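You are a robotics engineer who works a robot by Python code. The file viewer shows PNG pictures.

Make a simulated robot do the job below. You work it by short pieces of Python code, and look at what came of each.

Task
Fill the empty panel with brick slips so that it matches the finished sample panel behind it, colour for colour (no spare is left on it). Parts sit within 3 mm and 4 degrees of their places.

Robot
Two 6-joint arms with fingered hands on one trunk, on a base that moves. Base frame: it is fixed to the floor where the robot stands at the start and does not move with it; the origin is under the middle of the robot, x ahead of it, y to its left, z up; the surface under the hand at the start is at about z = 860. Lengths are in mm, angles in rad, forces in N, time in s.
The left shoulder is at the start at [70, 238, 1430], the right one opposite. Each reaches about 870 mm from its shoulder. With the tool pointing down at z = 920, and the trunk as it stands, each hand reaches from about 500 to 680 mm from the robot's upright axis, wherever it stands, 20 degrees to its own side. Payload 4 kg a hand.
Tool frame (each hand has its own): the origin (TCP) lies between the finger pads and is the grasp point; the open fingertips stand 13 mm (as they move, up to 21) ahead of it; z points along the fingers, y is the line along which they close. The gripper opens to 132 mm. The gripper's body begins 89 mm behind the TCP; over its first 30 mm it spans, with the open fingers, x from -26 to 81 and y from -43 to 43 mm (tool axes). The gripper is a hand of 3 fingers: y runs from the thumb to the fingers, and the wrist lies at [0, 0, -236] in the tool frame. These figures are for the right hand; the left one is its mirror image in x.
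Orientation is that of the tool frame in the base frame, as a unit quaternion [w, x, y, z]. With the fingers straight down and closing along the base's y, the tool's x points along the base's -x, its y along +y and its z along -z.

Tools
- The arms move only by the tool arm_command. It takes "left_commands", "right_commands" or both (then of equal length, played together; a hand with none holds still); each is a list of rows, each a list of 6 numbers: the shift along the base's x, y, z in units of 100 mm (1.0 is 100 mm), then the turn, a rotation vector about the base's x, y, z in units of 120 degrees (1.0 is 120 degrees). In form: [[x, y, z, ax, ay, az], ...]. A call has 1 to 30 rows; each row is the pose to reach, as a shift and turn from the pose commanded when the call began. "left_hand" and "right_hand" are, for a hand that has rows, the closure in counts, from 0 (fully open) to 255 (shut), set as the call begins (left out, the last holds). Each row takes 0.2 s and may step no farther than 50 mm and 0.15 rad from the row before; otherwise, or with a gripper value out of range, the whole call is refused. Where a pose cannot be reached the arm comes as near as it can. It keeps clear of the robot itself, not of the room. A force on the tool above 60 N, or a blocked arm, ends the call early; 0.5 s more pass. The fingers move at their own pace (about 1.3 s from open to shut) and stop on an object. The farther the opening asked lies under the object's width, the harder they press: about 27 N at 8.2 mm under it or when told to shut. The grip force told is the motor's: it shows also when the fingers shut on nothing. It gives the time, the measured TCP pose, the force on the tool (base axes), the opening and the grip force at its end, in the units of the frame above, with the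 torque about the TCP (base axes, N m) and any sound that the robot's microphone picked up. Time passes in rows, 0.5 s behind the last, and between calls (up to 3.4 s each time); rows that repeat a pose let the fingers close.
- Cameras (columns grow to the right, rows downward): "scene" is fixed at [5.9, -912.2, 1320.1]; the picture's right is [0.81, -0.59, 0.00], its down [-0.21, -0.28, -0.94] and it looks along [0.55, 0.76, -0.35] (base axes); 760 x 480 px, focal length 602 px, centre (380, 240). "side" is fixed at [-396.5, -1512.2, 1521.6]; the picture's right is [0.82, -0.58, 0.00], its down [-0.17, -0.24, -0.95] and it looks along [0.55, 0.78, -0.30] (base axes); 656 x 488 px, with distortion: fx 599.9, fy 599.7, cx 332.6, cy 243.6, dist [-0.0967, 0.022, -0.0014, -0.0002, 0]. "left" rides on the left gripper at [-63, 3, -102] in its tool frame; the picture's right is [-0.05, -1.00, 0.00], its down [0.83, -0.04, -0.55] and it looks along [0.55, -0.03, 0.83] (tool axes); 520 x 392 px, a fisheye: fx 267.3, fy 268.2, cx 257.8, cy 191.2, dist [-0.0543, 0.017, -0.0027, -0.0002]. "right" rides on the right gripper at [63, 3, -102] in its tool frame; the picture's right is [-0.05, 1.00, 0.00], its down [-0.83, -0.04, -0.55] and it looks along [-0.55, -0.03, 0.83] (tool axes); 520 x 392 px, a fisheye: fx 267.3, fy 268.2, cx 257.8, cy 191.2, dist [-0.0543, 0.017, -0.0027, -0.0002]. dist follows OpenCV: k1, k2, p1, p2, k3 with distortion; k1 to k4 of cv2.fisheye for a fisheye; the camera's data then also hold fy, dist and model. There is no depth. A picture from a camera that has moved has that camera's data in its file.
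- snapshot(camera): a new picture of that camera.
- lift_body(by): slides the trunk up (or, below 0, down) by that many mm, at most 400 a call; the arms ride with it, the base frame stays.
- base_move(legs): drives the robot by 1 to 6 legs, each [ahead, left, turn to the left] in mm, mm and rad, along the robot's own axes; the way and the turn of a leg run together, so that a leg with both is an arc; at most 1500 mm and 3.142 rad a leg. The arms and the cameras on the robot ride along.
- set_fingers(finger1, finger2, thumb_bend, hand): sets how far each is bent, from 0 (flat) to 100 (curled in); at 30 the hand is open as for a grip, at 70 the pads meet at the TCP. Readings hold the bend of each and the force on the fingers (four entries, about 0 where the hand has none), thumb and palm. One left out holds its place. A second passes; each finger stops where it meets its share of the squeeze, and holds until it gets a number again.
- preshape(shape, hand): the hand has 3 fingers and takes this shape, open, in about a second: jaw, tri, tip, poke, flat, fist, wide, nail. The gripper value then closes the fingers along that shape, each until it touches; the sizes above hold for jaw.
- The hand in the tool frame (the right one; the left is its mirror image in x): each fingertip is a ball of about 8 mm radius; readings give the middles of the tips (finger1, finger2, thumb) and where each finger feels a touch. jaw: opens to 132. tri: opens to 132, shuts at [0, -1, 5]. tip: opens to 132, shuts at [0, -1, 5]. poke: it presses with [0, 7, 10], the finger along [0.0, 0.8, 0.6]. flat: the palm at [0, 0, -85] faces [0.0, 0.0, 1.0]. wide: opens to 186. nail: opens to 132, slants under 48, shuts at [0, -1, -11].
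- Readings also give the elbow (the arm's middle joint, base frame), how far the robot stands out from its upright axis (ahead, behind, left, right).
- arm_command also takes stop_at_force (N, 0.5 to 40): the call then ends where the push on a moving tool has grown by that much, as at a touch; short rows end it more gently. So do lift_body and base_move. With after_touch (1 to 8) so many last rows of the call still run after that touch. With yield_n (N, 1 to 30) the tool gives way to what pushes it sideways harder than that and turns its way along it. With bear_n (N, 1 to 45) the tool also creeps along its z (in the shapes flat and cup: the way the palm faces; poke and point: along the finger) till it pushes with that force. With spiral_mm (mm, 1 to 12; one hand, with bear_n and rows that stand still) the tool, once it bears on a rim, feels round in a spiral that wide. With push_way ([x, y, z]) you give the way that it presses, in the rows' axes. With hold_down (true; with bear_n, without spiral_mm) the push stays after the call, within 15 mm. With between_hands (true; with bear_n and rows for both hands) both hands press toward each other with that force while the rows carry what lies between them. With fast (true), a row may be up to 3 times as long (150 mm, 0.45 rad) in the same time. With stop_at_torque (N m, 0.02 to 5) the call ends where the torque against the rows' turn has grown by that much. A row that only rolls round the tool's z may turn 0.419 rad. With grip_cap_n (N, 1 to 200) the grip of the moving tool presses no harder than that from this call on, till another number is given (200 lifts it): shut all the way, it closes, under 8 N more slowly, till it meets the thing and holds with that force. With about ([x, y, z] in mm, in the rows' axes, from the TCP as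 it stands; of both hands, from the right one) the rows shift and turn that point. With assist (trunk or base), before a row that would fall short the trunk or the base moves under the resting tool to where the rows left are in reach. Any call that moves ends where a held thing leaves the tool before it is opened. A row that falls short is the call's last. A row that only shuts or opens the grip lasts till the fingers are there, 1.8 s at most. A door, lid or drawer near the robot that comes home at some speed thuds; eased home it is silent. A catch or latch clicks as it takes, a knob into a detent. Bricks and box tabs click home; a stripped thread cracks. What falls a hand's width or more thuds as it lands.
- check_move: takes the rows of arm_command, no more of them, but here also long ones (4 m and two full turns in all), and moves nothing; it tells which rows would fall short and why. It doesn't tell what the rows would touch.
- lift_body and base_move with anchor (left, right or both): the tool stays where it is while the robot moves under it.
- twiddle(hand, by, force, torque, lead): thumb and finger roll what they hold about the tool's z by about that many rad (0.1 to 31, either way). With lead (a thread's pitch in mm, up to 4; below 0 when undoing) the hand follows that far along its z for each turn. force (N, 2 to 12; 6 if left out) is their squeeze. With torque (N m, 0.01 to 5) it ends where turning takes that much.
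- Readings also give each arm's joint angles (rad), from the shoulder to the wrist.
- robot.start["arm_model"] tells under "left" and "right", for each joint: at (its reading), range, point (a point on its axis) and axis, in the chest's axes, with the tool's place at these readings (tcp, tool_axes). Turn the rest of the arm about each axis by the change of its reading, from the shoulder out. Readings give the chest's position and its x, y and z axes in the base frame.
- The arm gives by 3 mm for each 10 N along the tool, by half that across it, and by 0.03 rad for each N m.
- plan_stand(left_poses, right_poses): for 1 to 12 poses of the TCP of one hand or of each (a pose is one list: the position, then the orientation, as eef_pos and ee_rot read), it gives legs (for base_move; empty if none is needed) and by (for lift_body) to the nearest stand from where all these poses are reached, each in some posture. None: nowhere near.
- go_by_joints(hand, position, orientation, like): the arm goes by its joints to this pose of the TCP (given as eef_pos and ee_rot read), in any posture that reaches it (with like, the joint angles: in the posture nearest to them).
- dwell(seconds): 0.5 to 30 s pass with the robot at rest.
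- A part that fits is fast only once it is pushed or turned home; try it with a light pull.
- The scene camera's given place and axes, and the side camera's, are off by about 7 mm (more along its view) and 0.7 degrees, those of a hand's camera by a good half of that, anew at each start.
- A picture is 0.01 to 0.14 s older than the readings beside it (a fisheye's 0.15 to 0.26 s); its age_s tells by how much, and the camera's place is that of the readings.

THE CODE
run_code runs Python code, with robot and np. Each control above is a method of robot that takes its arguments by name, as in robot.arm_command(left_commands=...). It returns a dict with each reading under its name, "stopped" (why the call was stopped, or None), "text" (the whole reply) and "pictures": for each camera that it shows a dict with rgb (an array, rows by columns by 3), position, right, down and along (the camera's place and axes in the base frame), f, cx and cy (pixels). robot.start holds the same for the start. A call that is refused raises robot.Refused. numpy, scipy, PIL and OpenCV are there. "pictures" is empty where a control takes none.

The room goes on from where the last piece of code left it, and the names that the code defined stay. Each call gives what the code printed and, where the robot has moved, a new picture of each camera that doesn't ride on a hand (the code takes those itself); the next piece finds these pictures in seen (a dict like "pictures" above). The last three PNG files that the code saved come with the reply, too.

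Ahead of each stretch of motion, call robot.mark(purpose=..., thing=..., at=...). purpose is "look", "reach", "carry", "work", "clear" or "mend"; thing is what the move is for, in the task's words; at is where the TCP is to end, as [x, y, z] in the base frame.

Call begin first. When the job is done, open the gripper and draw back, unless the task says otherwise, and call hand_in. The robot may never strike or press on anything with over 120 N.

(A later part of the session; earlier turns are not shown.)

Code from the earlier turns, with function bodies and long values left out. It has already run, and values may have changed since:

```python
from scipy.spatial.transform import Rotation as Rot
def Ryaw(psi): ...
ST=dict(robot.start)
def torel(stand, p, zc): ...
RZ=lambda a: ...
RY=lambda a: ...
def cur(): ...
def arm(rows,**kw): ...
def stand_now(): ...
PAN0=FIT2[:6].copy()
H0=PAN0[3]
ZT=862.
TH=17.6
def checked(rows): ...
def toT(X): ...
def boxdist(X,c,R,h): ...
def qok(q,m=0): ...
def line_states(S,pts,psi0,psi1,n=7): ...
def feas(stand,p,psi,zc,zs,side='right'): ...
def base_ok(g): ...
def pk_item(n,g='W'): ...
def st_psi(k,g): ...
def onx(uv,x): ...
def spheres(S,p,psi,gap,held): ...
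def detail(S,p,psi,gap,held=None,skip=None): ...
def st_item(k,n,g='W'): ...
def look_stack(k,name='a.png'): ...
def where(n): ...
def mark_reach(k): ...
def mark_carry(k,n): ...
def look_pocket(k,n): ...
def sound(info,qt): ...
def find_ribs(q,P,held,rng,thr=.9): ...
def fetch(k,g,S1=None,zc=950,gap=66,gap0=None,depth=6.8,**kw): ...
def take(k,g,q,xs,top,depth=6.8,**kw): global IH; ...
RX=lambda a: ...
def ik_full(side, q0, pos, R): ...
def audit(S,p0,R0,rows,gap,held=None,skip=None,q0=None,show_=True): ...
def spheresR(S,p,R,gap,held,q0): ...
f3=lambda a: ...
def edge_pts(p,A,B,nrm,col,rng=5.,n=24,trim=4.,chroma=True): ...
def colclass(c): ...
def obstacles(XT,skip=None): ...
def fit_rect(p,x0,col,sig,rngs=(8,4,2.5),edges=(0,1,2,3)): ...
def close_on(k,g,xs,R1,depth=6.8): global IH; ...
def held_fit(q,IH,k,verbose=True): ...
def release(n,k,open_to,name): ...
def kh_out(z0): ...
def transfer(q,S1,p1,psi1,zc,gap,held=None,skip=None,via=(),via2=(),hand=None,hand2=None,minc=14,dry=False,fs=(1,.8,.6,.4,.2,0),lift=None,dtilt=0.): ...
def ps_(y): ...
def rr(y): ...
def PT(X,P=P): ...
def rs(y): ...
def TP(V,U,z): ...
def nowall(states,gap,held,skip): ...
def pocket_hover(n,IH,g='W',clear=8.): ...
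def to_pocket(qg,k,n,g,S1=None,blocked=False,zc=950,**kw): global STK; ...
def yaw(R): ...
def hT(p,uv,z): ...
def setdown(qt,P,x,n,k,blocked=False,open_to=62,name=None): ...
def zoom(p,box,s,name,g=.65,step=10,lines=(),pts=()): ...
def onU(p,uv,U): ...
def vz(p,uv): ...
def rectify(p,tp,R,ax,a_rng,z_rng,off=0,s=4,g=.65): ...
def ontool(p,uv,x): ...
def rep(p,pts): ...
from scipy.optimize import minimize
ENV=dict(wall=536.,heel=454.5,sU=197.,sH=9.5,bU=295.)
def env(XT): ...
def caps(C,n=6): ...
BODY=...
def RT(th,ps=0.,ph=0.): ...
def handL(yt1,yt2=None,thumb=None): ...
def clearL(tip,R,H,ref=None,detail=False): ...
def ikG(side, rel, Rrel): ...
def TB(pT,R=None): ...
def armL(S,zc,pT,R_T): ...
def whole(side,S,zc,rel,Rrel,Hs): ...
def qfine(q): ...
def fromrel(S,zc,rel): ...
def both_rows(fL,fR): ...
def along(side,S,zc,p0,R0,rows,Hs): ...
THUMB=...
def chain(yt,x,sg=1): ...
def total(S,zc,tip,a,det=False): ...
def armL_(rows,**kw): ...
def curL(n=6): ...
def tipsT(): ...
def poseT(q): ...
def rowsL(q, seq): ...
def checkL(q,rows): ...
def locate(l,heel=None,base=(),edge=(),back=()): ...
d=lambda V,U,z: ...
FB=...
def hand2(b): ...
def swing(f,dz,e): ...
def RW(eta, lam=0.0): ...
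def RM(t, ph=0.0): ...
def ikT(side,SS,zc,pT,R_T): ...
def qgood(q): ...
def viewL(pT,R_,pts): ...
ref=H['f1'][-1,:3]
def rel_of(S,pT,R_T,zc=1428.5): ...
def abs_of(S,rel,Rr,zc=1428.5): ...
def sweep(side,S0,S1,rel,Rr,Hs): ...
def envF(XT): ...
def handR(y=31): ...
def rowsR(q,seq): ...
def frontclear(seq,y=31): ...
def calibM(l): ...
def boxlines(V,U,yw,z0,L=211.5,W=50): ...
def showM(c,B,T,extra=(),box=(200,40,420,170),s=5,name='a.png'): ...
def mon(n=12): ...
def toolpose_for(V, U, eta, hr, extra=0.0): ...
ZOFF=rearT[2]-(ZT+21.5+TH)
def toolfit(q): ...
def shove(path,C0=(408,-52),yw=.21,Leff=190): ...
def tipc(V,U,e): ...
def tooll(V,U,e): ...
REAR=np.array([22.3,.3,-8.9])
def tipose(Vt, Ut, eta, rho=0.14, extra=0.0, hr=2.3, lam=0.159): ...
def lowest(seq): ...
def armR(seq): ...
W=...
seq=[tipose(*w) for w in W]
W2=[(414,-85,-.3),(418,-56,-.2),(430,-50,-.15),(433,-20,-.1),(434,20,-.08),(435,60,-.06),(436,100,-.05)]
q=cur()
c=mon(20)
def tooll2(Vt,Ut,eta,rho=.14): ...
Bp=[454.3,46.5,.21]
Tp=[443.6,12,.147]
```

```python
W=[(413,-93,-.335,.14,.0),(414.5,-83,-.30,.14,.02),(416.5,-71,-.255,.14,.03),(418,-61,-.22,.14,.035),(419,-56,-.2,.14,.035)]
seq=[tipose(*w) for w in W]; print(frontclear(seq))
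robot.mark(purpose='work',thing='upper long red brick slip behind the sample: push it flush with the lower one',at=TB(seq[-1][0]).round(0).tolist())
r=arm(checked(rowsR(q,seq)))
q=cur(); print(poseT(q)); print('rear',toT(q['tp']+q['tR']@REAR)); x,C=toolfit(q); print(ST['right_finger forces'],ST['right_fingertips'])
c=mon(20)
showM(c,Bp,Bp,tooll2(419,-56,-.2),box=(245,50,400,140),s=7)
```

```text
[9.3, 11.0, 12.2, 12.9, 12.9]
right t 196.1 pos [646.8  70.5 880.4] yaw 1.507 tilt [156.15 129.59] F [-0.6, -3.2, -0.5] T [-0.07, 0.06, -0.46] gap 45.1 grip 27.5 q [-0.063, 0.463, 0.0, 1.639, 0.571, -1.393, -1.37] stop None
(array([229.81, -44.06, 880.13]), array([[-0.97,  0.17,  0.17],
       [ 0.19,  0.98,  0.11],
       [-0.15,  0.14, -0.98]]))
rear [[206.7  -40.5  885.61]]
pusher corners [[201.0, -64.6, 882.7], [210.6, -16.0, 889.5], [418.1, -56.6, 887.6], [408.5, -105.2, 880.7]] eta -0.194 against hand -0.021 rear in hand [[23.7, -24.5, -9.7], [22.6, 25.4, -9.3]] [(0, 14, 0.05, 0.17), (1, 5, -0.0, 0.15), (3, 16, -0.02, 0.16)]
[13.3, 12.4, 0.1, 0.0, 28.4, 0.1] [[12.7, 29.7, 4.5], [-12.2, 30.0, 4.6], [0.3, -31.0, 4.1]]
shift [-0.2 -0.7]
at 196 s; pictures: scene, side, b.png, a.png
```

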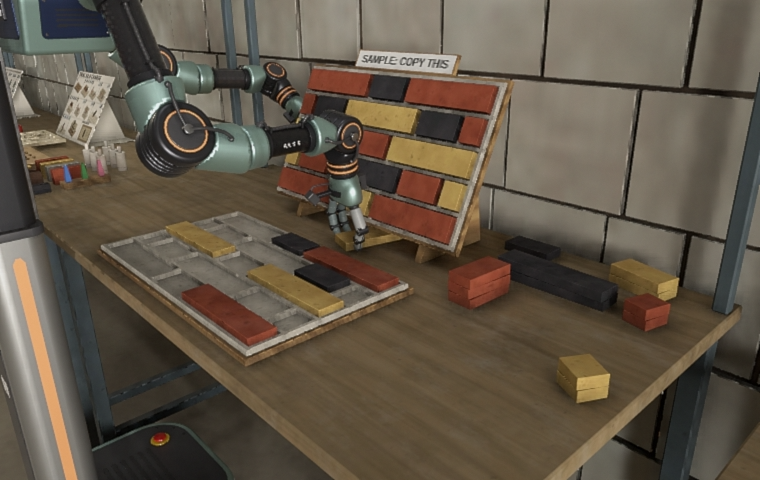

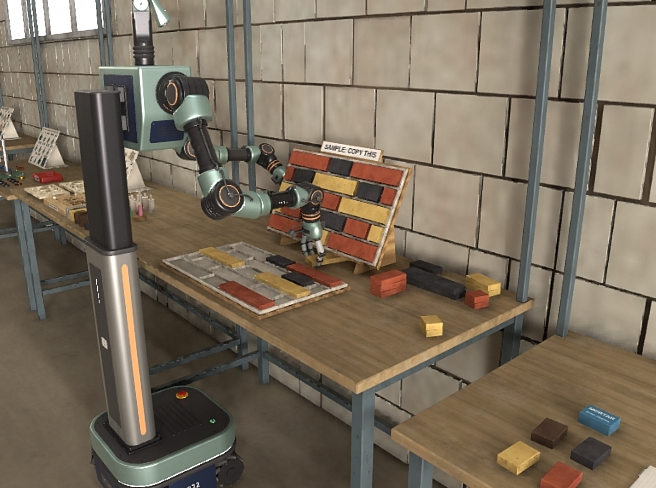

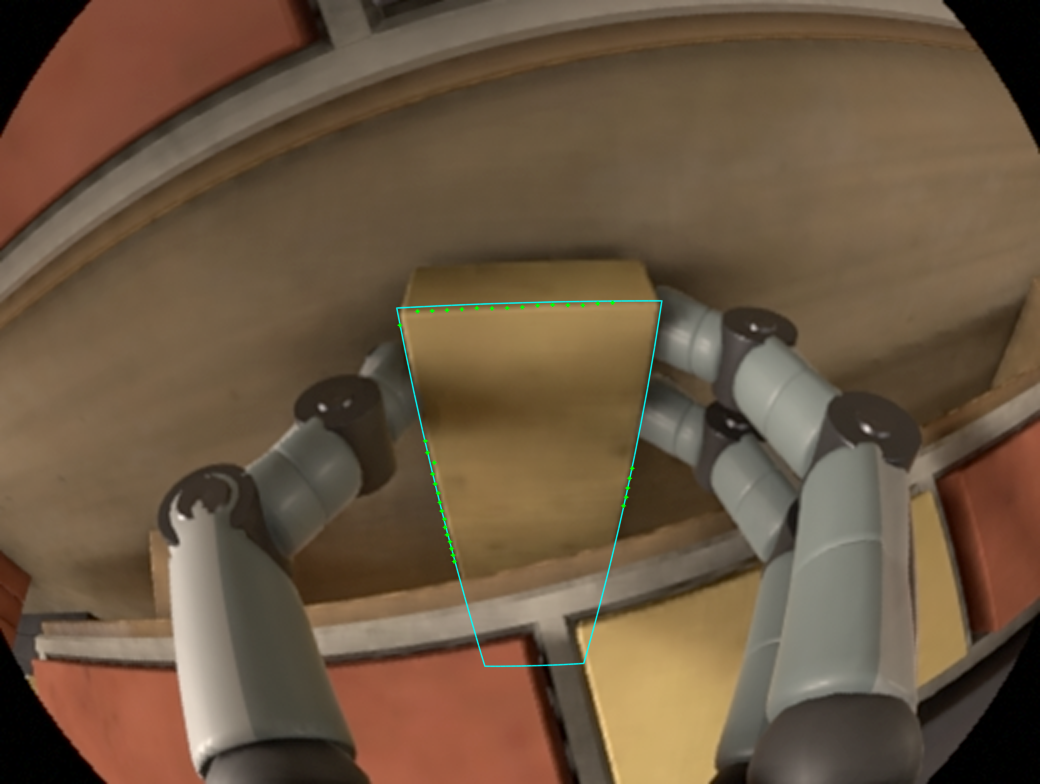

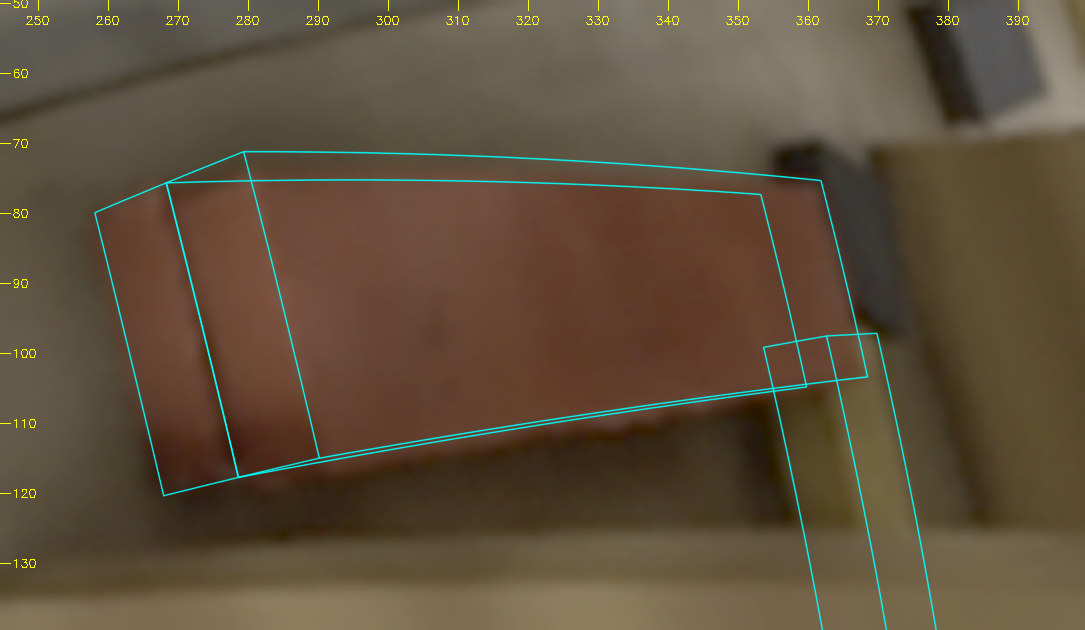

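```python
W=[(421,-51,-.185,.14,.05),(424,-43,-.165,.14,.08),(427.5,-33,-.14,.14,.10),(431,-22,-.12,.14,.10),(433.5,-11,-.10,.14,.10),(434,-2,-.09,.14,.10),(434,2,-.085,.14,.10)]
seq=[tipose(*w) for w in W]; print(frontclear(seq))
robot.mark(purpose='work',thing='two long red brick slips behind the sample: push them out to the left',at=TB(seq[-1][0]).round(0).tolist())
r=arm(checked(rowsR(q,seq)),stop_at_force=9)
q=cur(); print(poseT(q)); print('rear',toT(q['tp']+q['tR']@REAR)); x,C=toolfit(q); print(ST['right_finger forces'],ST['right_fingertips'])
c=mon(20)
def fromRF(V,U,yw): return [V+105.75*np.sin(yw)+25*np.cos(yw),U+105.75*np.cos(yw)-25*np.sin(yw),yw]
showM(c,fromRF(423,4,.22),fromRF(421,3,.22),tooll2(434,2,-.085),box=(205,45,390,145),s=6)
```

```text
[12.2, 11.3, 9.6, 6.8, 5.0, 4.8, 4.9]
right t 198.3 pos [656.3 106.9 881.6] yaw 1.698 tilt [130.19 159.04] F [-0.5, -3.1, 0.3] T [-0.08, 0.09, -0.49] gap 45.0 grip 27.0 q [0.003, 0.358, 0.0, 1.611, 0.503, -1.463, -1.571] stop None
(array([243.76,  -9.12, 882.  ]), array([[-0.99, -0.02,  0.15],
       [ 0.  ,  0.99,  0.14],
       [-0.15,  0.14, -0.98]]))
rear [[220.39 -10.02 887.45]]
pusher corners [[219.0, -34.1, 883.6], [221.1, 15.3, 890.6], [432.4, 6.7, 889.1], [430.3, -42.8, 882.1]] eta -0.041 against hand -0.059 rear in hand [[24.1, -24.1, -8.8], [21.2, 25.8, -8.2]] [(0, 14, 0.04, 0.08), (3, 11, -0.04, 0.24)]
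[13.6, 12.5, 0.1, 0.0, 29.5, 0.0] [[12.7, 29.7, 4.5], [-12.6, 28.9, 5.5], [0.3, -31.0, 4.1]]
shift [-0.2 -0.7]
at 198 s; pictures: scene, side, b.png, a.png
```

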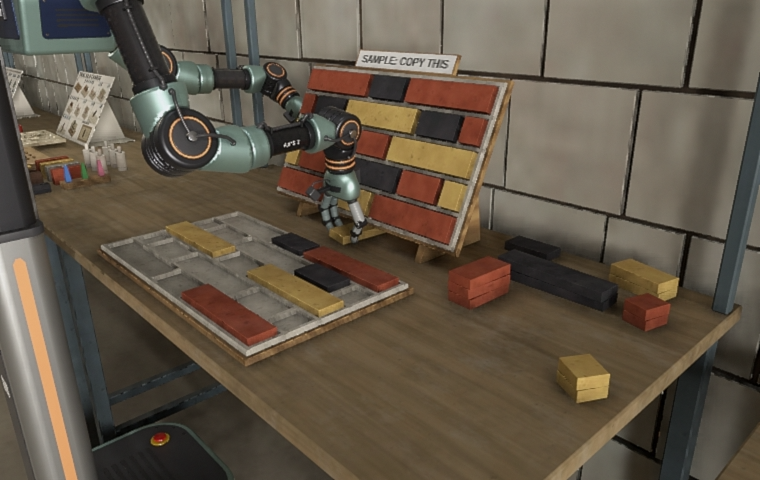

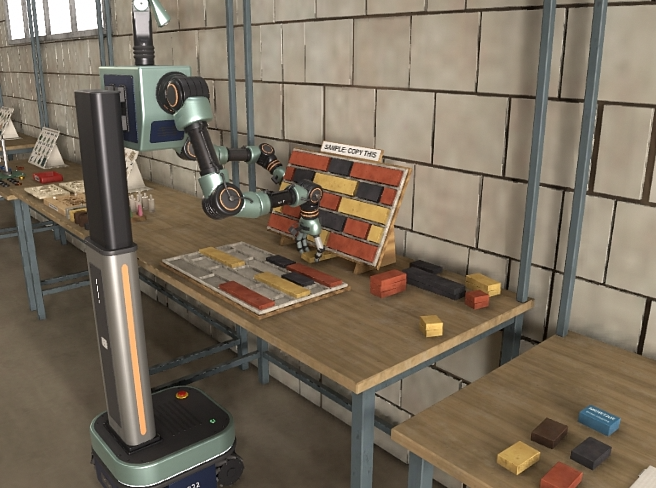

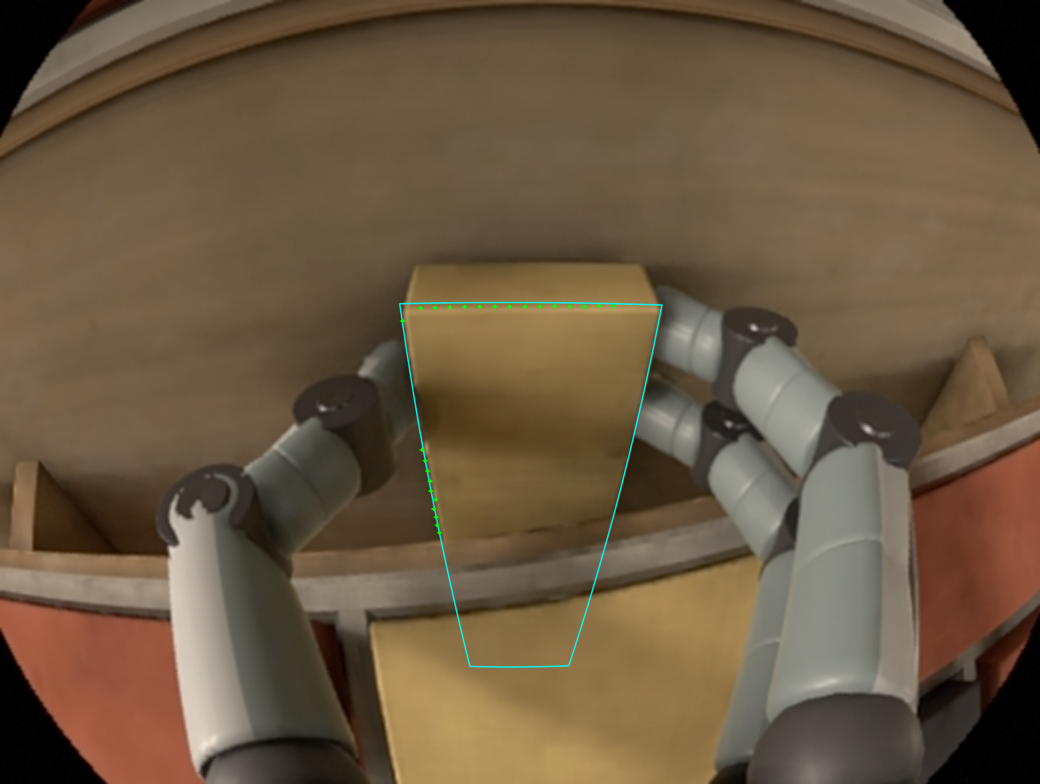

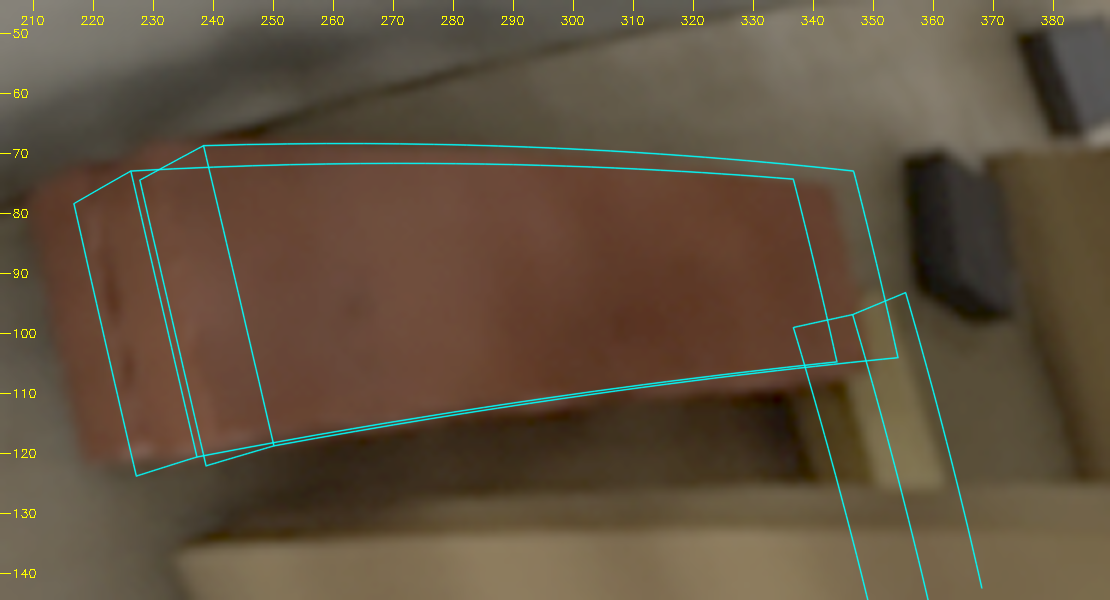

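```python
for nm,uv,z in [('B LF bot',(218.5,121.5),ZT),('B LB bot',(208.5,77),ZT),('T LB top',(231,68),ZT+2*TH),('T LF top',(243,117.5),ZT+2*TH),('T RB top',(343,75),ZT+2*TH),('T front',(340,108),ZT+2*TH),('T front',(290,113),ZT+2*TH),('tool TL top',(347,93),ZT+25),('tool TR top',(355,91.5),ZT+TH),
   ('Kq',(356,70.5),ZT),('Kq',(362,70),ZT+TH),('Kq',(366,98),ZT+TH),('Kq',(373.5,97.5),ZT+TH),('Kq',(358,93),ZT)]:
    print(nm,hT(c,uv,z))
Bp=fromRF(417.5,10,.265); Tp=fromRF(414.5,10,.275)
showM(c,Bp,Tp,tooll2(435,5,-.05),box=(195,45,380,145),s=6)
```

```text
B LF bot [475.4 219.1 862. ]
B LB bot [522.4 208.5 862. ]
T LB top [518.8 206.6 897.2]
T LF top [471.2 216.7 897.2]
T RB top [469.1   6.9 897.2]
T front [427.9  49.3 897.2]
T front [453.9 154.2 897.2]
tool TL top [439.2  -5.  887. ]
tool TR top [432.8 -50.  879.6]
Kq [ 464.  -122.8  862. ]
Kq [ 462.7 -112.4  879.6]
Kq [411.6 -87.5 879.6]
Kq [ 403.6 -124.8  879.6]
Kq [422.4 -96.7 862. ]
at 198 s; pictures: a.png
```

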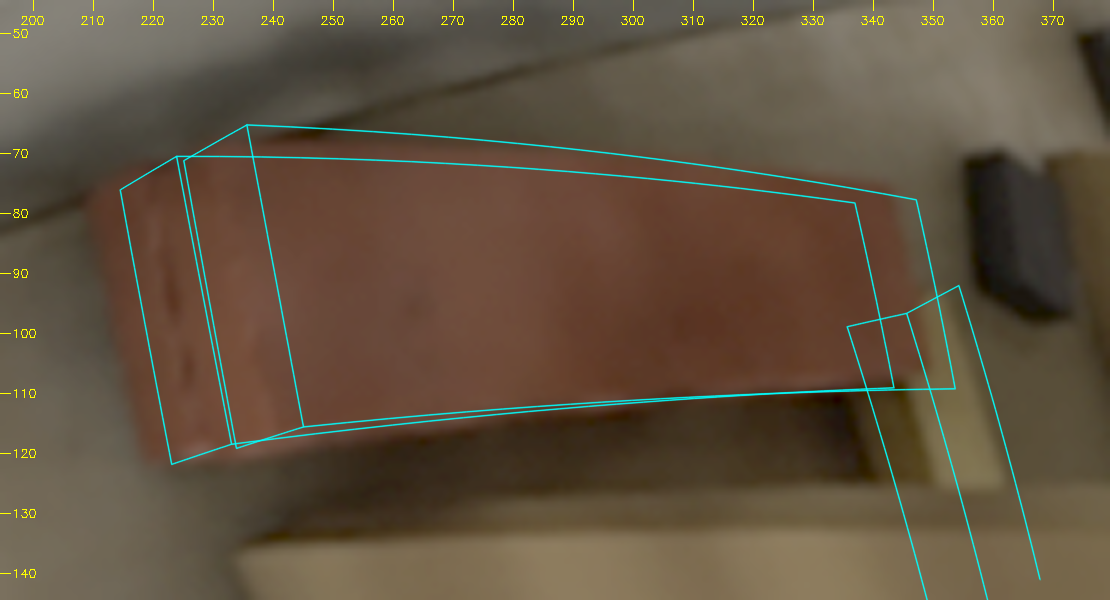

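```python
W=[(434,u,-.085,.14,.10) for u in (8,18,30,42,52,57)]
seq=[tipose(*w) for w in W]; print(frontclear(seq))
robot.mark(purpose='work',thing='two long red brick slips behind the sample: push them out to the left',at=TB(tipose(434,82,-.085,.14,.1)[0]).round(0).tolist())
r=arm(checked(rowsR(q,seq)),stop_at_force=7)
q=cur(); print(poseT(q)); print('rear',toT(q['tp']+q['tR']@REAR)); x,C=toolfit(q); print(ST['right_finger forces'],ST['right_fingertips'])
c=mon(20)
Bp=fromRF(421.5,68,.33); Tp=fromRF(418,67,.33)
showM(c,Bp,Tp,tooll2(435,62,-.05),box=(135,45,365,145),s=5)
```

```text
[4.9, 4.9, 4.9, 4.9, 4.9, 4.9]
right t 201.0 pos [651.4 163.4 881.8] yaw 1.696 tilt [124.72 154.72] F [-0.4, -3.4, 0.1] T [-0.1, 0.07, -0.6] gap 45.3 grip 26.9 q [0.003, 0.192, 0.0, 1.66, 0.333, -1.515, -1.56] stop None
(array([243.93,  47.34, 880.48]), array([[-0.99, -0.02,  0.14],
       [ 0.  ,  0.99,  0.14],
       [-0.14,  0.14, -0.98]]))
rear [[220.59  46.49 886.05]]
pusher corners [[219.7, 18.1, 882.2], [218.4, 67.6, 889.0], [429.8, 73.8, 886.8], [431.1, 24.2, 880.0]] eta 0.029 against hand 0.012 rear in hand [[23.6, -28.3, -9.2], [24.2, 21.7, -9.1]] [(0, 8, -0.0, 0.35), (1, 10, -0.24, 1.48), (3, 6, -0.58, 1.29)]
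[13.9, 12.4, 0.1, 0.0, 30.0, 0.0] [[12.8, 30.9, 5.0], [-12.6, 28.9, 5.5], [0.3, -31.0, 4.1]]
shift [-0.2 -0.7]
at 201 s; pictures: scene, side, b.png, a.png
```

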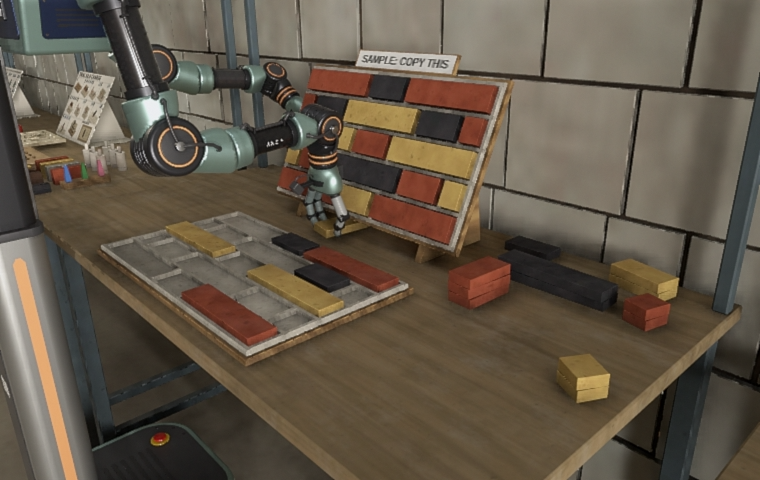

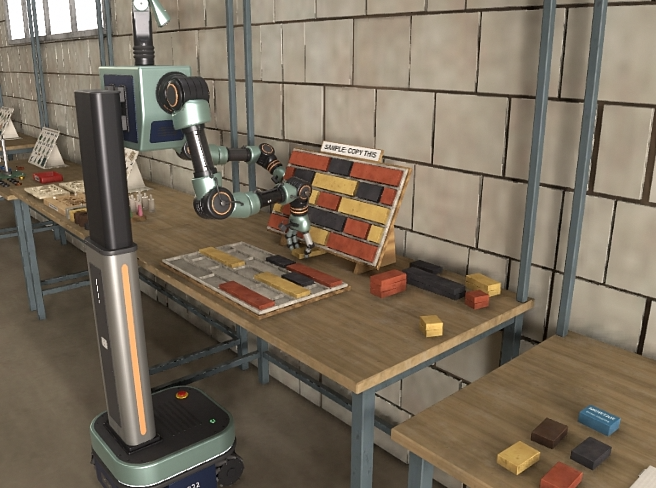

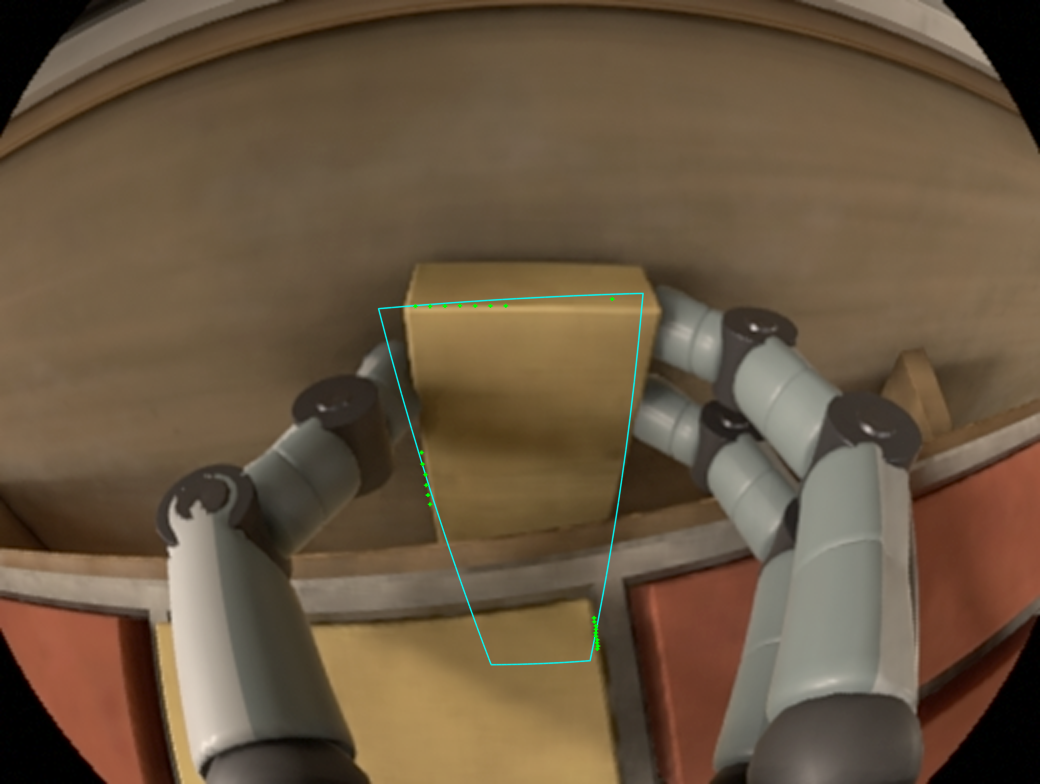

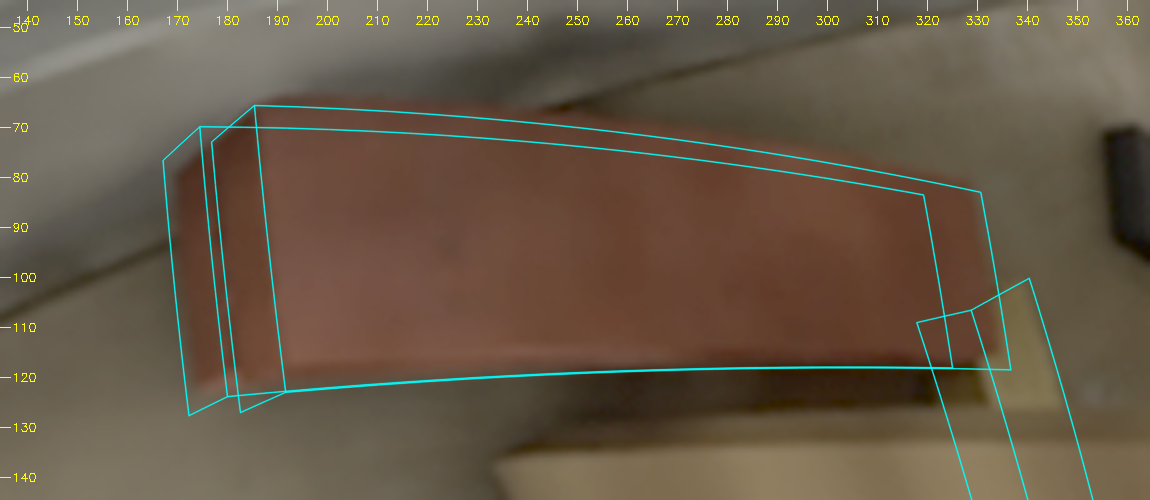

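```python
zoom(c,(150,50,260,140),10,'b.png',g=.45)
for nm,uv,z in [('B LF bot',(174,122),ZT),('B LB bot',(169.5,79.5),ZT),('T LB top',(189,65),ZT+2*TH),('T LF top',(194,118),ZT+2*TH),('T RB top',(329,81),ZT+2*TH),('T front',(333,115.5),ZT+2*TH),('T front',(260,116),ZT+2*TH),('T back',(250,66.5),ZT+2*TH),('tool TR top',(339,100),ZT+TH)]:
    print(nm,hT(c,uv,z))
l=curL(2); print(poseT(l),ST['left_fingertips'],ST['left_joint angles'],tipsT()); print({k:np.round(v,1).tolist() for k,v in FB.items()}); print(BODY.round(0).tolist(),THUMB.tolist(),ref)
print([k for k in ST if 'left' in k])
```

```text
B LF bot [494.1 264.2 862. ]
B LB bot [533.7 250.8 862. ]
T LB top [533.3 247.4 897.2]
T LF top [489.4 263.3 897.2]
T RB top [468.7  53.2 897.2]
T front [424.4  73.6 897.2]
T front [465.3 196.6 897.2]
T back [514.8 183.2 897.2]
tool TR top [433.7  14.3 879.6]
(array([451.86, 307.87, 997.04]), array([[-0.88,  0.44,  0.2 ],
       [ 0.16,  0.66, -0.74],
       [-0.45, -0.61, -0.65]])) [[-12.0, 93.8, -5.4], [12.1, 102.3, -12.8], [-0.6, 27.6, -33.8]] [0.709, -0.122, 0.0, 0.782, 0.761, -1.25, 1.107] [[ 502.39  371.67  948.58]
 [ 483.51  386.59  937.23]
 [ 457.71  350.8  1002.31]]
{0: [[61.0, -57.0], [83.5, -34.0], [103.0, -13.0]], 20: [[59, -55], [76, -28], [86, -4]], 30: [[57.0, -53.0], [69.0, -23.0], [74.5, 2.0]], 'flat': [[33, -43], [38, -12], [42, 14]]}
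[[-7.0, -25.0, -109.0, 22.0], [-7.0, 0.0, -109.0, 22.0], [-7.0, 25.0, -109.0, 22.0], [7.0, -25.0, -109.0, 22.0], [7.0, 0.0, -109.0, 22.0], [7.0, 25.0, -109.0, 22.0], [0.0, -10.0, -127.0, 28.0], [0.0, 10.0, -127.0, 28.0], [26.0, -22.0, -111.0, 5.0], [26.0, -22.0, -131.0, 5.0], [26.0, 22.0, -111.0, 5.0], [26.0, 22.0, -131.0, 5.0], [0.0, 0.0, -150.0, 31.0], [0.0, 0.0, -170.0, 31.0], [0.0, 0.0, -190.0, 31.0], [-70.0, 3.0, -118.0, 18.0], [-48.0, 3.0, -118.0, 8.0], [-35.0, 3.0, -118.0, 9.0], [-48.0, 3.0, -140.0, 4.0], [-66.0, 3.0, -139.0, 4.0]] [[0.0, -26.0, -94.0, 13.0], [0.0, -25.5, -42.9, 12.0], [0.0, 5.6, -35.0, 11.0], [0.0, 27.7, -35.8, 9.0]] [-12. 103. -13.]
['left_eef_pos', 'left_ee_rot', 'left_force', 'left_torque', 'left_finger_gap', 'left_grasp_force', 'left_shape', 'left_bend', 'left_finger forces', 'left_fingertips', 'left_joint angles', 'left_elbow', 'trunk travel left (down, up)', "left joints allow a turn about the tool's z of", 'left_mean force', 'left_touch', 'stopped in row 4 (left hand)']
at 201 s; pictures: b.png
```

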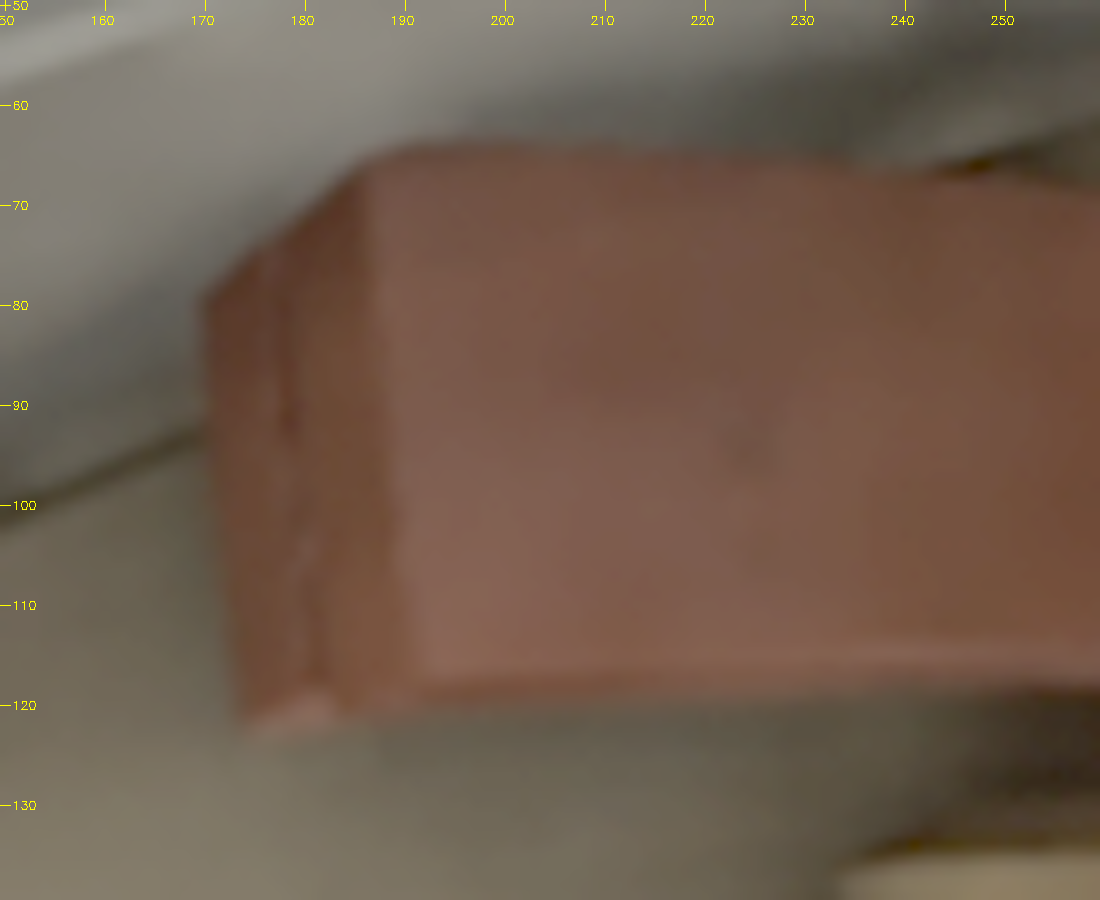

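```python
ENV['wall']=533.5
FK={0:[(61,-57),(83.5,-34),(103,-13)],12:[(60,-56),(79.5,-30),(93.8,-5.8)],20:[(59,-55),(76,-28),(86,-3)],30:[(57,-53),(69,-23),(74.5,3)],56:[(49,-49),(41,-19),(31,4.5)],70:[(43,-46),(25,-17),(8,5)],100:[(25.5,-42.9),(-5.6,-35),(-27.7,-35.8)]}
def digit(b,x,sg=1):
    ks=sorted(FK); A=np.array([FK[k] for k in ks],float).reshape(len(ks),6); c=np.array([np.interp(b,ks,A[:,j]) for j in range(6)]).reshape(3,2)
    return caps(np.array([(x,sg*26,-94,12.5),(x,sg*c[0,0],c[0,1],11.5),(x,sg*c[1,0],c[1,1],10),(x,sg*c[2,0],c[2,1],8)],float))
def handB(b1,b2,bt): return {'f1':digit(b1,-12),'f2':digit(b2,12),'thumb':digit(bt,0,-1),'body':BODY,'wrist':np.array([(0,0,-236,45.)])}
def slipdist(X,P,z0): return boxdist(X,np.array([P[0],P[1],z0+TH/2]),RZ(-P[2]),np.array([25,105.75,TH/2]))
def fromLF(V,U,yw): return [V-105.75*np.sin(yw)+25*np.cos(yw),U-105.75*np.cos(yw)-25*np.sin(yw),yw]
Bp=fromLF(493,265,.338); Tp=fromLF(489.4,264,.322)
def backV(P,U): return P[0]+25/np.cos(P[2])+(U-P[1])*np.tan(P[2])
print([(u,round(backV(Bp,u),1),round(backV(Tp,u),1)) for u in (140,160,180,200)])
def manyclear(tip,RR,Hd,who,slips,nlink=0,cap=25):
    L=np.vstack(list(Hd.values())); rf=Hd[who][-1,:3]; X=np.array(tip)+np.einsum('nij,kj->nki',RR,L[:,:3]-rf); Xf=X.reshape(-1,3)
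    D=np.min([v for v in env(Xf).values()],0).reshape(X.shape[:2])-L[:,3]
    i=sum(len(Hd[k]) for k in list(Hd)[:list(Hd).index(who)+1]); D[:,i-1-nlink:i]+=5
    if slips:
        E=np.min([slipdist(Xf,P,z0) for P,z0 in slips],0).reshape(X.shape[:2])-L[:,3]; E[:,i-1-nlink:i]+=8; D=np.minimum(D,E)
    return np.minimum(D.min(1),cap)
l=curL(2); pL,RL_=poseT(l); SA=stand_now(); zc=ST['chest position'][2]; print(SA,zc)
rng=np.random.default_rng(0); RR=Rot.from_rotvec(rng.normal(0,.55,(6000,3))).as_matrix()@RL_
import time
for U0 in (150,170):
  for who,b1,b2 in [('f1',0,0),('f1',0,45),('f1',12,56),('f1',30,0),('f1',45,0),('f2',45,0),('f2',0,30)]:
    Hd=handB(b1,b2,100); tip=[backV(Bp,U0)+9.5,U0,881]; s=manyclear(tip,RR,Hd,who,[(Bp,ZT),(Tp,ZT+TH)],6); o=np.argsort(-s)[:400]
    pT=np.array(tip)-RR[o]@Hd[who][-1,:3]; pB=np.c_[pT[:,:2]@RZ(H0)[:2,:2].T+PAN0[:2],pT[:,2]]
    qq=ikG('left',np.vstack([torel(SA,p,zc) for p in pB]),RZ(H0-SA[2])@RR[o]); ok=qgood(qq)
    j=o[ok][:1]; print(U0,who,b1,b2,'best any %.1f'%s[o[0]],'best in reach',s[j].round(1),(Rot.from_matrix(RR[j]@RL_.T).as_rotvec().round(2) if len(j) else None),qq[ok][:1].round(2))
```

```text
[(140, np.float64(502.1), np.float64(500.7)), (160, np.float64(509.1), np.float64(507.4)), (180, np.float64(516.1), np.float64(514.1)), (200, np.float64(523.2), np.float64(520.8))]
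[171.3  379.5    0.11] 1428.6
150 f1 0 0 best any -7.9 best in reach [] None []
150 f1 0 45 best any -4.0 best in reach [] None []
150 f1 12 56 best any -5.2 best in reach [] None []
150 f1 30 0 best any 0.6 best in reach [] None []
150 f1 45 0 best any -4.1 best in reach [] None []
150 f2 45 0 best any 2.2 best in reach [] None []
150 f2 0 30 best any -6.2 best in reach [] None []
170 f1 0 0 best any -9.1 best in reach [] None []
170 f1 0 45 best any -0.8 best in reach [] None []
170 f1 12 56 best any -3.3 best in reach [] None []
170 f1 30 0 best any -1.5 best in reach [] None []
170 f1 45 0 best any -5.3 best in reach [] None []
170 f2 45 0 best any -0.0 best in reach [] None []
170 f2 0 30 best any -8.2 best in reach [] None []
at 201 s; pictures: none, as the robot has not moved
```

```python
def softmin(D,k=1.5): m=D.min(); return m-k*np.log(np.exp(-(D-m)/k).sum())
def allclear(p,R,Hd,slips=(),free=(),detail=False):
    out={}
    for nm,L in Hd.items():
        X=p+L[:,:3]@R.T
        for k,dd in env(X).items():
            dd=dd-L[:,3]
            if k=='table': dd=np.where(X[:,0]>530,99,dd+3)
            out[nm+'/'+k]=dd.min()
        for i,(P,z0) in enumerate(slips):
            dd=slipdist(X,P,z0)-L[:,3]
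            if nm in free: dd[-7:]+=np.array([3,3,3,4,5,6,9.])
            out[nm+'/slip%d'%i]=dd.min()
    return {k:round(float(v),1) for k,v in sorted(out.items(),key=lambda a:a[1]) if v<15} if detail else np.array(list(out.values()))
def onheel(dist,yw):
    hU=190 if yw>0 else 209; dist=dist-(hU-190); return fromLF(454.8+dist*np.sin(yw),hU+dist*np.cos(yw),yw)
def pinchpose(P,y,flip):
    a=np.array([np.sin(P[2]),np.cos(P[2]),0]); R=RZ(-P[2])@RZ(y[0])@RX(-y[1])@RY(y[2])@Ryaw(np.pi if flip else 0)
    c=np.r_[P[:2],y[4]]+a*(105.75-y[3]); return c-R@[0,0,4.5],R
print(Ryaw(0).round(1),Ryaw(np.pi).round(1))
Hp=handB(53,53,53); Hp['fore']=np.array([(0,0,-236,52.)])
res={}
for dist,yw in [(70,0),(70,-.12),(83,.12),(83,0),(83,-.12),(100,.1),(100,0),(100,-.12)]:
  P=onheel(dist,yw)
  for flip in (0,1):
    def f(y):
        p,R=pinchpose(P,y,flip); w=p-236*R[:,2]
        return -softmin(np.r_[allclear(p,R,Hp),(w[1]-300)*.5+8])
    best=min((minimize(f,y0,method='Powell',bounds=[(-.25,.25),(0,.6),(-.3,.3),(15,25),(874,879)],options=dict(xtol=.01,ftol=.01)) for y0 in ([0,.3,-.1,16,877],[0,.45,-.2,16,877])),key=lambda s:s.fun)
    p,R=pinchpose(P,best.x,flip); res[dist,yw,flip]=best.x; print(dist,yw,'camera on','-U' if (R@[-1,0,0])[1]<0 else '+U',best.x.round(2),list(allclear(p,R,Hp,detail=True).items())[:4],(p-236*R[:,2]).round(0))
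```

```text
[[-0.  1.  0.]
 [ 1.  0.  0.]
 [ 0.  0. -1.]] [[-0. -1.  0.]
 [-1.  0.  0.]
 [ 0.  0. -1.]]
70 0 camera on -U [  0.25   0.59  -0.17  15.01 878.99] [('thumb/table', 7.0), ('f1/wall', 7.4), ('f2/table', 10.6), ('f2/wall', 12.3)] [ 407.  363. 1075.]
70 0 camera on +U [  0.19   0.41  -0.12  15.01 879.  ] [('f1/table', 3.6), ('thumb/wall', 4.3), ('f2/support', 6.7), ('fore/sample', 9.5)] [ 434.  332. 1098.]
70 -0.12 camera on -U [  0.25   0.55  -0.1   15.01 878.99] [('thumb/table', 8.9), ('f2/table', 9.1), ('f1/wall', 11.2), ('thumb/support', 14.0)] [ 407.  355. 1083.]
70 -0.12 camera on +U [  0.05   0.36  -0.09  15.01 879.  ] [('f1/table', 5.0), ('thumb/wall', 5.6), ('f2/support', 10.7), ('fore/sample', 10.9)] [ 441.  328. 1103.]
83 0.12 camera on -U [  0.25   0.59  -0.29  25.   878.99] [('f1/wall', 3.0), ('thumb/table', 3.6), ('f2/wall', 5.6), ('f2/table', 14.0)] [ 402.  364. 1070.]
83 0.12 camera on +U [  0.24   0.42  -0.2   25.   878.99] [('thumb/wall', 0.4), ('f1/table', 0.6), ('fore/sample', 5.6), ('f2/support', 7.5)] [ 426.  333. 1094.]
83 0 camera on -U [  0.25   0.6   -0.17  15.   878.99] [('thumb/table', 7.0), ('f1/wall', 7.4), ('f2/table', 10.6), ('f2/wall', 12.3)] [ 406.  376. 1075.]
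83 0 camera on +U [  0.25   0.4   -0.1   15.01 878.99] [('f1/table', 4.3), ('thumb/wall', 4.7), ('f2/table', 13.7)] [ 434.  343. 1099.]
83 -0.12 camera on -U [  0.25   0.47  -0.09  15.01 878.99] [('thumb/table', 9.3), ('f2/table', 9.6), ('f1/wall', 11.3)] [ 415.  354. 1093.]
83 -0.12 camera on +U [  0.15   0.33  -0.06  15.   878.99] [('f1/table', 6.0), ('thumb/wall', 8.5), ('fore/sample', 9.9), ('f2/table', 13.9)] [ 438.  332. 1106.]
100 0.1 camera on -U [  0.25   0.6   -0.29  25.   878.99] [('f1/wall', 2.8), ('thumb/table', 3.6), ('f2/wall', 5.7), ('f2/table', 14.0)] [ 400.  379. 1070.]
100 0.1 camera on +U [  0.24   0.37  -0.22  25.   878.99] [('thumb/wall', 0.5), ('f1/table', 0.5), ('fore/sample', 6.2), ('f2/table', 9.1)] [ 423.  338. 1098.]
100 0 camera on -U [  0.24   0.6   -0.18  15.   878.99] [('thumb/table', 6.9), ('f1/wall', 7.4), ('f2/table', 10.7), ('f2/wall', 12.2)] [ 407.  394. 1075.]
100 0 camera on +U [  0.24   0.35  -0.11  15.01 879.  ] [('f1/table', 4.2), ('thumb/wall', 4.8), ('f2/table', 12.5)] [ 434.  349. 1103.]
100 -0.12 camera on -U [  0.25   0.38  -0.08  15.   879.  ] [('thumb/table', 9.5), ('f2/table', 10.3), ('f1/wall', 11.7)] [ 421.  354. 1101.]
100 -0.12 camera on +U [  0.25   0.27  -0.01  15.   878.99] [('f1/table', 8.6), ('thumb/wall', 9.5), ('thumb/table', 12.5)] [ 446.  336. 1111.]
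at 201 s; pictures: none, as the robot has not moved
```

```python
def qpen(qq):
    if qq is None or not np.isfinite(qq).all(): return np.array([-30.])
    return 60*np.array([qq[0]+.6,qq[1]+.10+.12*max(0,qq[0]-.2),1.3-qq[1],qq[3]-.5,2.33-qq[3],2.5-abs(qq[4]),qq[5]+1.95,-.35-qq[5],2.85-abs(qq[6])])+8
T1=fromLF(489.4-15,264+4,.25)   # top slip drawn up to the support
def hookopt(tip,slips,Hd,who,R0,S=None,zc_=None,n0=1):
    rf=Hd[who][-1,:3]
    def ev(y):
        R=Rot.from_rotvec(y).as_matrix()@R0; p=np.array(tip)-R@rf; D={}
        Hh=dict(Hd); Hh[who]=Hd[who][:-2]
        v=allclear(p,R,Hh,slips,free=(who,))
        if S is not None:
            qq,ca=armL(S,zc_,p,R); v=np.r_[v,qpen(qq)]
            if ca: v=np.r_[v,np.array(list(ca.values()))-4]
        return v,p,R
    best=min((minimize(lambda y:-softmin(ev(y)[0]),y0,method='Nelder-Mead',options=dict(xatol=.005,fatol=.05,maxfev=170,initial_simplex=y0+np.r_[[[0,0,0]],np.eye(3)*.2])) for y0 in [np.zeros(3)]+list(rng.normal(0,.35,(n0-1,3)))),key=lambda s:s.fun)
    v,p,R=ev(best.x); Hh=dict(Hd); Hh[who]=Hd[who][:-2]
    return v.min(),R,list(allclear(p,R,Hh,slips,(who,),True).items())[:4],(armL(S,zc_,p,R) if S is not None else None),best.x
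t0=time.time(); HK={}
for who,b1,b2 in [('f1',12,0),('f1',0,45),('f1',12,56),('f1',30,0),('f2',45,0),('f1',45,0)]:
    Hd=handB(b1,b2,100)
    o=hookopt([523.5,183,883],[(Bp,ZT),(T1,ZT+TH)],Hd,who,RL_,SA,zc,2); HK[who,b1,b2]=o
    print(who,b1,b2,'%.1f'%o[0],o[2],None if o[3][0] is None else o[3][0].round(2),o[4].round(2),round(time.time()-t0))
```

```text
f1 12 0 -30.0 [('f2/slip1', -15.8), ('f2/slip0', -14.5), ('body/support', -10.0), ('body/wall', -7.6)] None [0.04 0.07 0.03] 1
f1 0 45 -30.0 [('body/support', -8.7), ('body/wall', -8.6), ('f2/slip1', -7.2), ('f1/wall', 4.8)] None [-0.    0.09 -0.02] 1
f1 12 56 -30.0 [('f2/slip1', -7.0), ('body/wall', -6.8), ('body/support', -6.8), ('f1/wall', 4.0)] None [ 0.21  0.07 -0.18] 1
f1 30 0 -30.0 [('f2/wall', 2.4), ('f2/slip1', 2.9), ('f1/wall', 3.3), ('thumb/slip1', 4.2)] None [ 0.98  0.01 -0.29] 2
f2 45 0 -30.0 [('f1/slip1', 1.5), ('body/wall', 1.8), ('body/support', 3.0), ('wrist/support', 3.6)] None [ 0.36 -0.02 -0.44] 2
f1 45 0 -30.0 [('f2/wall', -12.4), ('f2/slip0', -12.4), ('body/wall', -10.1), ('body/support', -9.9)] None [ 0.27 -0.08 -0.24] 2
at 201 s; pictures: none, as the robot has not moved
```

```python
Rp0=pinchpose(Bp,[.3,.7,-.3,15,879],0)[1]; Rp1=pinchpose(Bp,[.3,.6,-.3,15,879],1)[1]
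t0=time.time()
for tip,sl in [([523.5,183,883],[(Bp,ZT),(T1,ZT+TH)])]:
  for R0,nm,opts in [(Rp0,'cam-U',[('f1',56,56,100),('f1',56,56,56),('f1',45,45,100),('f2',45,45,100),('f2',30,45,100),('f2',45,30,100),('f2',70,45,100),('f1',45,30,100),('f1',45,70,100),('f1',30,70,100),('f1',30,30,100),('f1',30,56,100),('f1',56,70,70),('f1',56,100,30),('f1',45,100,30),('f1',56,100,56),('f1',45,100,56)]),
                     (Rp1,'cam+U',[('thumb',100,100,56),('thumb',100,100,45),('thumb',100,100,30),('thumb',56,56,56),('thumb',70,70,45)])]:
    for who,b1,b2,bt in opts:
        o=hookopt(tip,sl,handB(b1,b2,bt),who,R0,n0=3); HK[nm,who,b1,b2,bt]=o; R=o[1]; w=np.array(tip)-R@handB(b1,b2,bt)[who][-1,:3]-236*R[:,2]
        print(nm,who,b1,b2,bt,'%.1f'%o[0],o[2][:3],'x',R[:,0].round(2),'z',R[:,2].round(2),'wrist',w.round(0))
print(time.time()-t0)
```

```text
cam-U f1 56 56 100 -6.5 [('f2/wall', -6.5), ('f2/slip0', -5.8), ('thumb/slip1', -5.4)] x [ 0.17  0.94 -0.28] z [ 0.3  -0.32 -0.9 ] wrist [ 424.  274. 1085.]
cam-U f1 56 56 56 -8.6 [('f2/wall', -8.6), ('thumb/table', -7.5), ('thumb/support', -6.3)] x [ 0.27  0.95 -0.17] z [ 0.3  -0.25 -0.92] wrist [ 427.  260. 1092.]
cam-U f1 45 45 100 -4.5 [('f2/wall', -4.5), ('f2/slip0', -3.5), ('thumb/slip1', -2.3)] x [ 0.27  0.95 -0.18] z [ 0.21 -0.24 -0.95] wrist [ 430.  264. 1095.]
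cam-U f2 45 45 100 -6.9 [('f1/wall', -6.9), ('thumb/support', -6.4), ('body/support', -2.8)] x [-0.18  0.77 -0.62] z [ 0.04 -0.62 -0.78] wrist [ 469.  315. 1082.]
cam-U f2 30 45 100 -0.3 [('f2/wall', -0.3), ('f1/slip0', 2.6), ('wrist/support', 3.4)] x [0.85 0.52 0.1 ] z [ 0.06  0.1  -0.99] wrist [ 472.  195. 1122.]
cam-U f2 45 30 100 -0.5 [('f2/slip1', -0.5), ('f1/slip1', -0.4), ('thumb/support', -0.0)] x [-0.    0.55 -0.84] z [-0.16 -0.83 -0.54] wrist [ 487.  384. 1028.]
cam-U f2 70 45 100 -1.0 [('f1/wall', -1.0), ('thumb/support', 0.2), ('f2/slip1', 0.7)] x [-0.52  0.46 -0.72] z [ 0.15 -0.78 -0.6 ] wrist [ 452.  344. 1053.]
cam-U f1 45 30 100 -7.5 [('thumb/wall', -7.5), ('thumb/slip1', -6.9), ('f1/slip1', -6.5)] x [0.73 0.14 0.67] z [ 0.6  -0.61 -0.52] wrist [405. 369. 990.]
cam-U f1 45 70 100 -15.4 [('f2/slip0', -15.4), ('f2/slip1', -12.5), ('f2/wall', -8.6)] x [ 0.46  0.79 -0.4 ] z [-0.03 -0.43 -0.9 ] wrist [ 493.  317. 1086.]
cam-U f1 30 70 100 -5.3 [('f2/slip1', -5.3), ('thumb/support', -4.8), ('wrist/wall', -3.6)] x [-0.56  0.41 -0.72] z [-0.15 -0.9  -0.4 ] wrist [ 492.  395. 1013.]
cam-U f1 30 30 100 -4.0 [('f2/wall', -4.0), ('f2/slip0', -3.9), ('f1/wall', 2.1)] x [ 0.25  0.95 -0.2 ] z [-0.12 -0.18 -0.98] wrist [ 483.  257. 1119.]
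cam-U f1 30 56 100 -15.4 [('f2/slip0', -15.4), ('f2/slip1', -12.9), ('wrist/wall', -9.1)] x [ 0.61  0.7  -0.38] z [-0.11 -0.4  -0.91] wrist [ 498.  331. 1083.]
cam-U f1 56 70 70 -11.5 [('thumb/table', -11.5), ('thumb/slip0', -10.5), ('f2/slip0', -8.8)] x [ 0.71  0.7  -0.11] z [ 0.41 -0.53 -0.74] wrist [ 415.  334. 1040.]
cam-U f1 56 100 30 3.1 [('f1/wall', 3.1), ('f2/wall', 4.8), ('f1/slip1', 6.0)] x [0.73 0.07 0.68] z [ 0.45  0.71 -0.55] wrist [ 409.   36. 1039.]
cam-U f1 45 100 30 -0.1 [('f1/wall', -0.1), ('thumb/table', 2.4), ('wrist/support', 4.2)] x [-0.61  0.79 -0.03] z [ 0.11  0.05 -0.99] wrist [ 452.  151. 1115.]
cam-U f1 56 100 56 -4.5 [('f2/slip1', -4.5), ('body/wall', -3.4), ('thumb/slip1', -3.1)] x [-0.74  0.33 -0.58] z [ 0.25 -0.68 -0.69] wrist [ 436.  329. 1056.]
cam-U f1 45 100 56 -16.4 [('thumb/support', -16.4), ('f2/slip0', -14.5), ('f2/slip1', -14.0)] x [-0.07  0.31 -0.95] z [-0.1  -0.95 -0.3 ] wrist [498. 418. 948.]
cam+U thumb 100 100 56 2.0 [('thumb/wall', 2.0), ('f2/wall', 3.6), ('thumb/slip1', 3.7)] x [ 0.87 -0.26  0.43] z [ 0.26 -0.49 -0.83] wrist [ 447.  276. 1094.]
cam+U thumb 100 100 45 -5.1 [('thumb/wall', -5.1), ('f1/support', -4.0), ('f1/slip1', -3.6)] x [ 0.21 -0.6   0.78] z [-0.01 -0.79 -0.61] wrist [ 478.  368. 1037.]
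cam+U thumb 100 100 30 -2.9 [('f2/support', -2.9), ('f1/slip1', -2.9), ('wrist/wall', -1.6)] x [ 0.15 -0.52  0.84] z [-0.16 -0.85 -0.5 ] wrist [ 490.  391. 1018.]
cam+U thumb 56 56 56 -11.4 [('thumb/wall', -11.4), ('f2/slip1', -10.4), ('f1/slip1', -10.0)] x [-0.21 -0.98  0.01] z [ 0.14 -0.05 -0.99] wrist [ 460.  200. 1116.]
cam+U thumb 70 70 45 -8.2 [('f1/table', -8.2), ('f1/slip0', -7.4), ('f2/slip0', -7.2)] x [-0.54 -0.73  0.41] z [ 0.05 -0.52 -0.85] wrist [ 470.  329. 1072.]
7.808217763900757
at 201 s; pictures: none, as the robot has not moved
```

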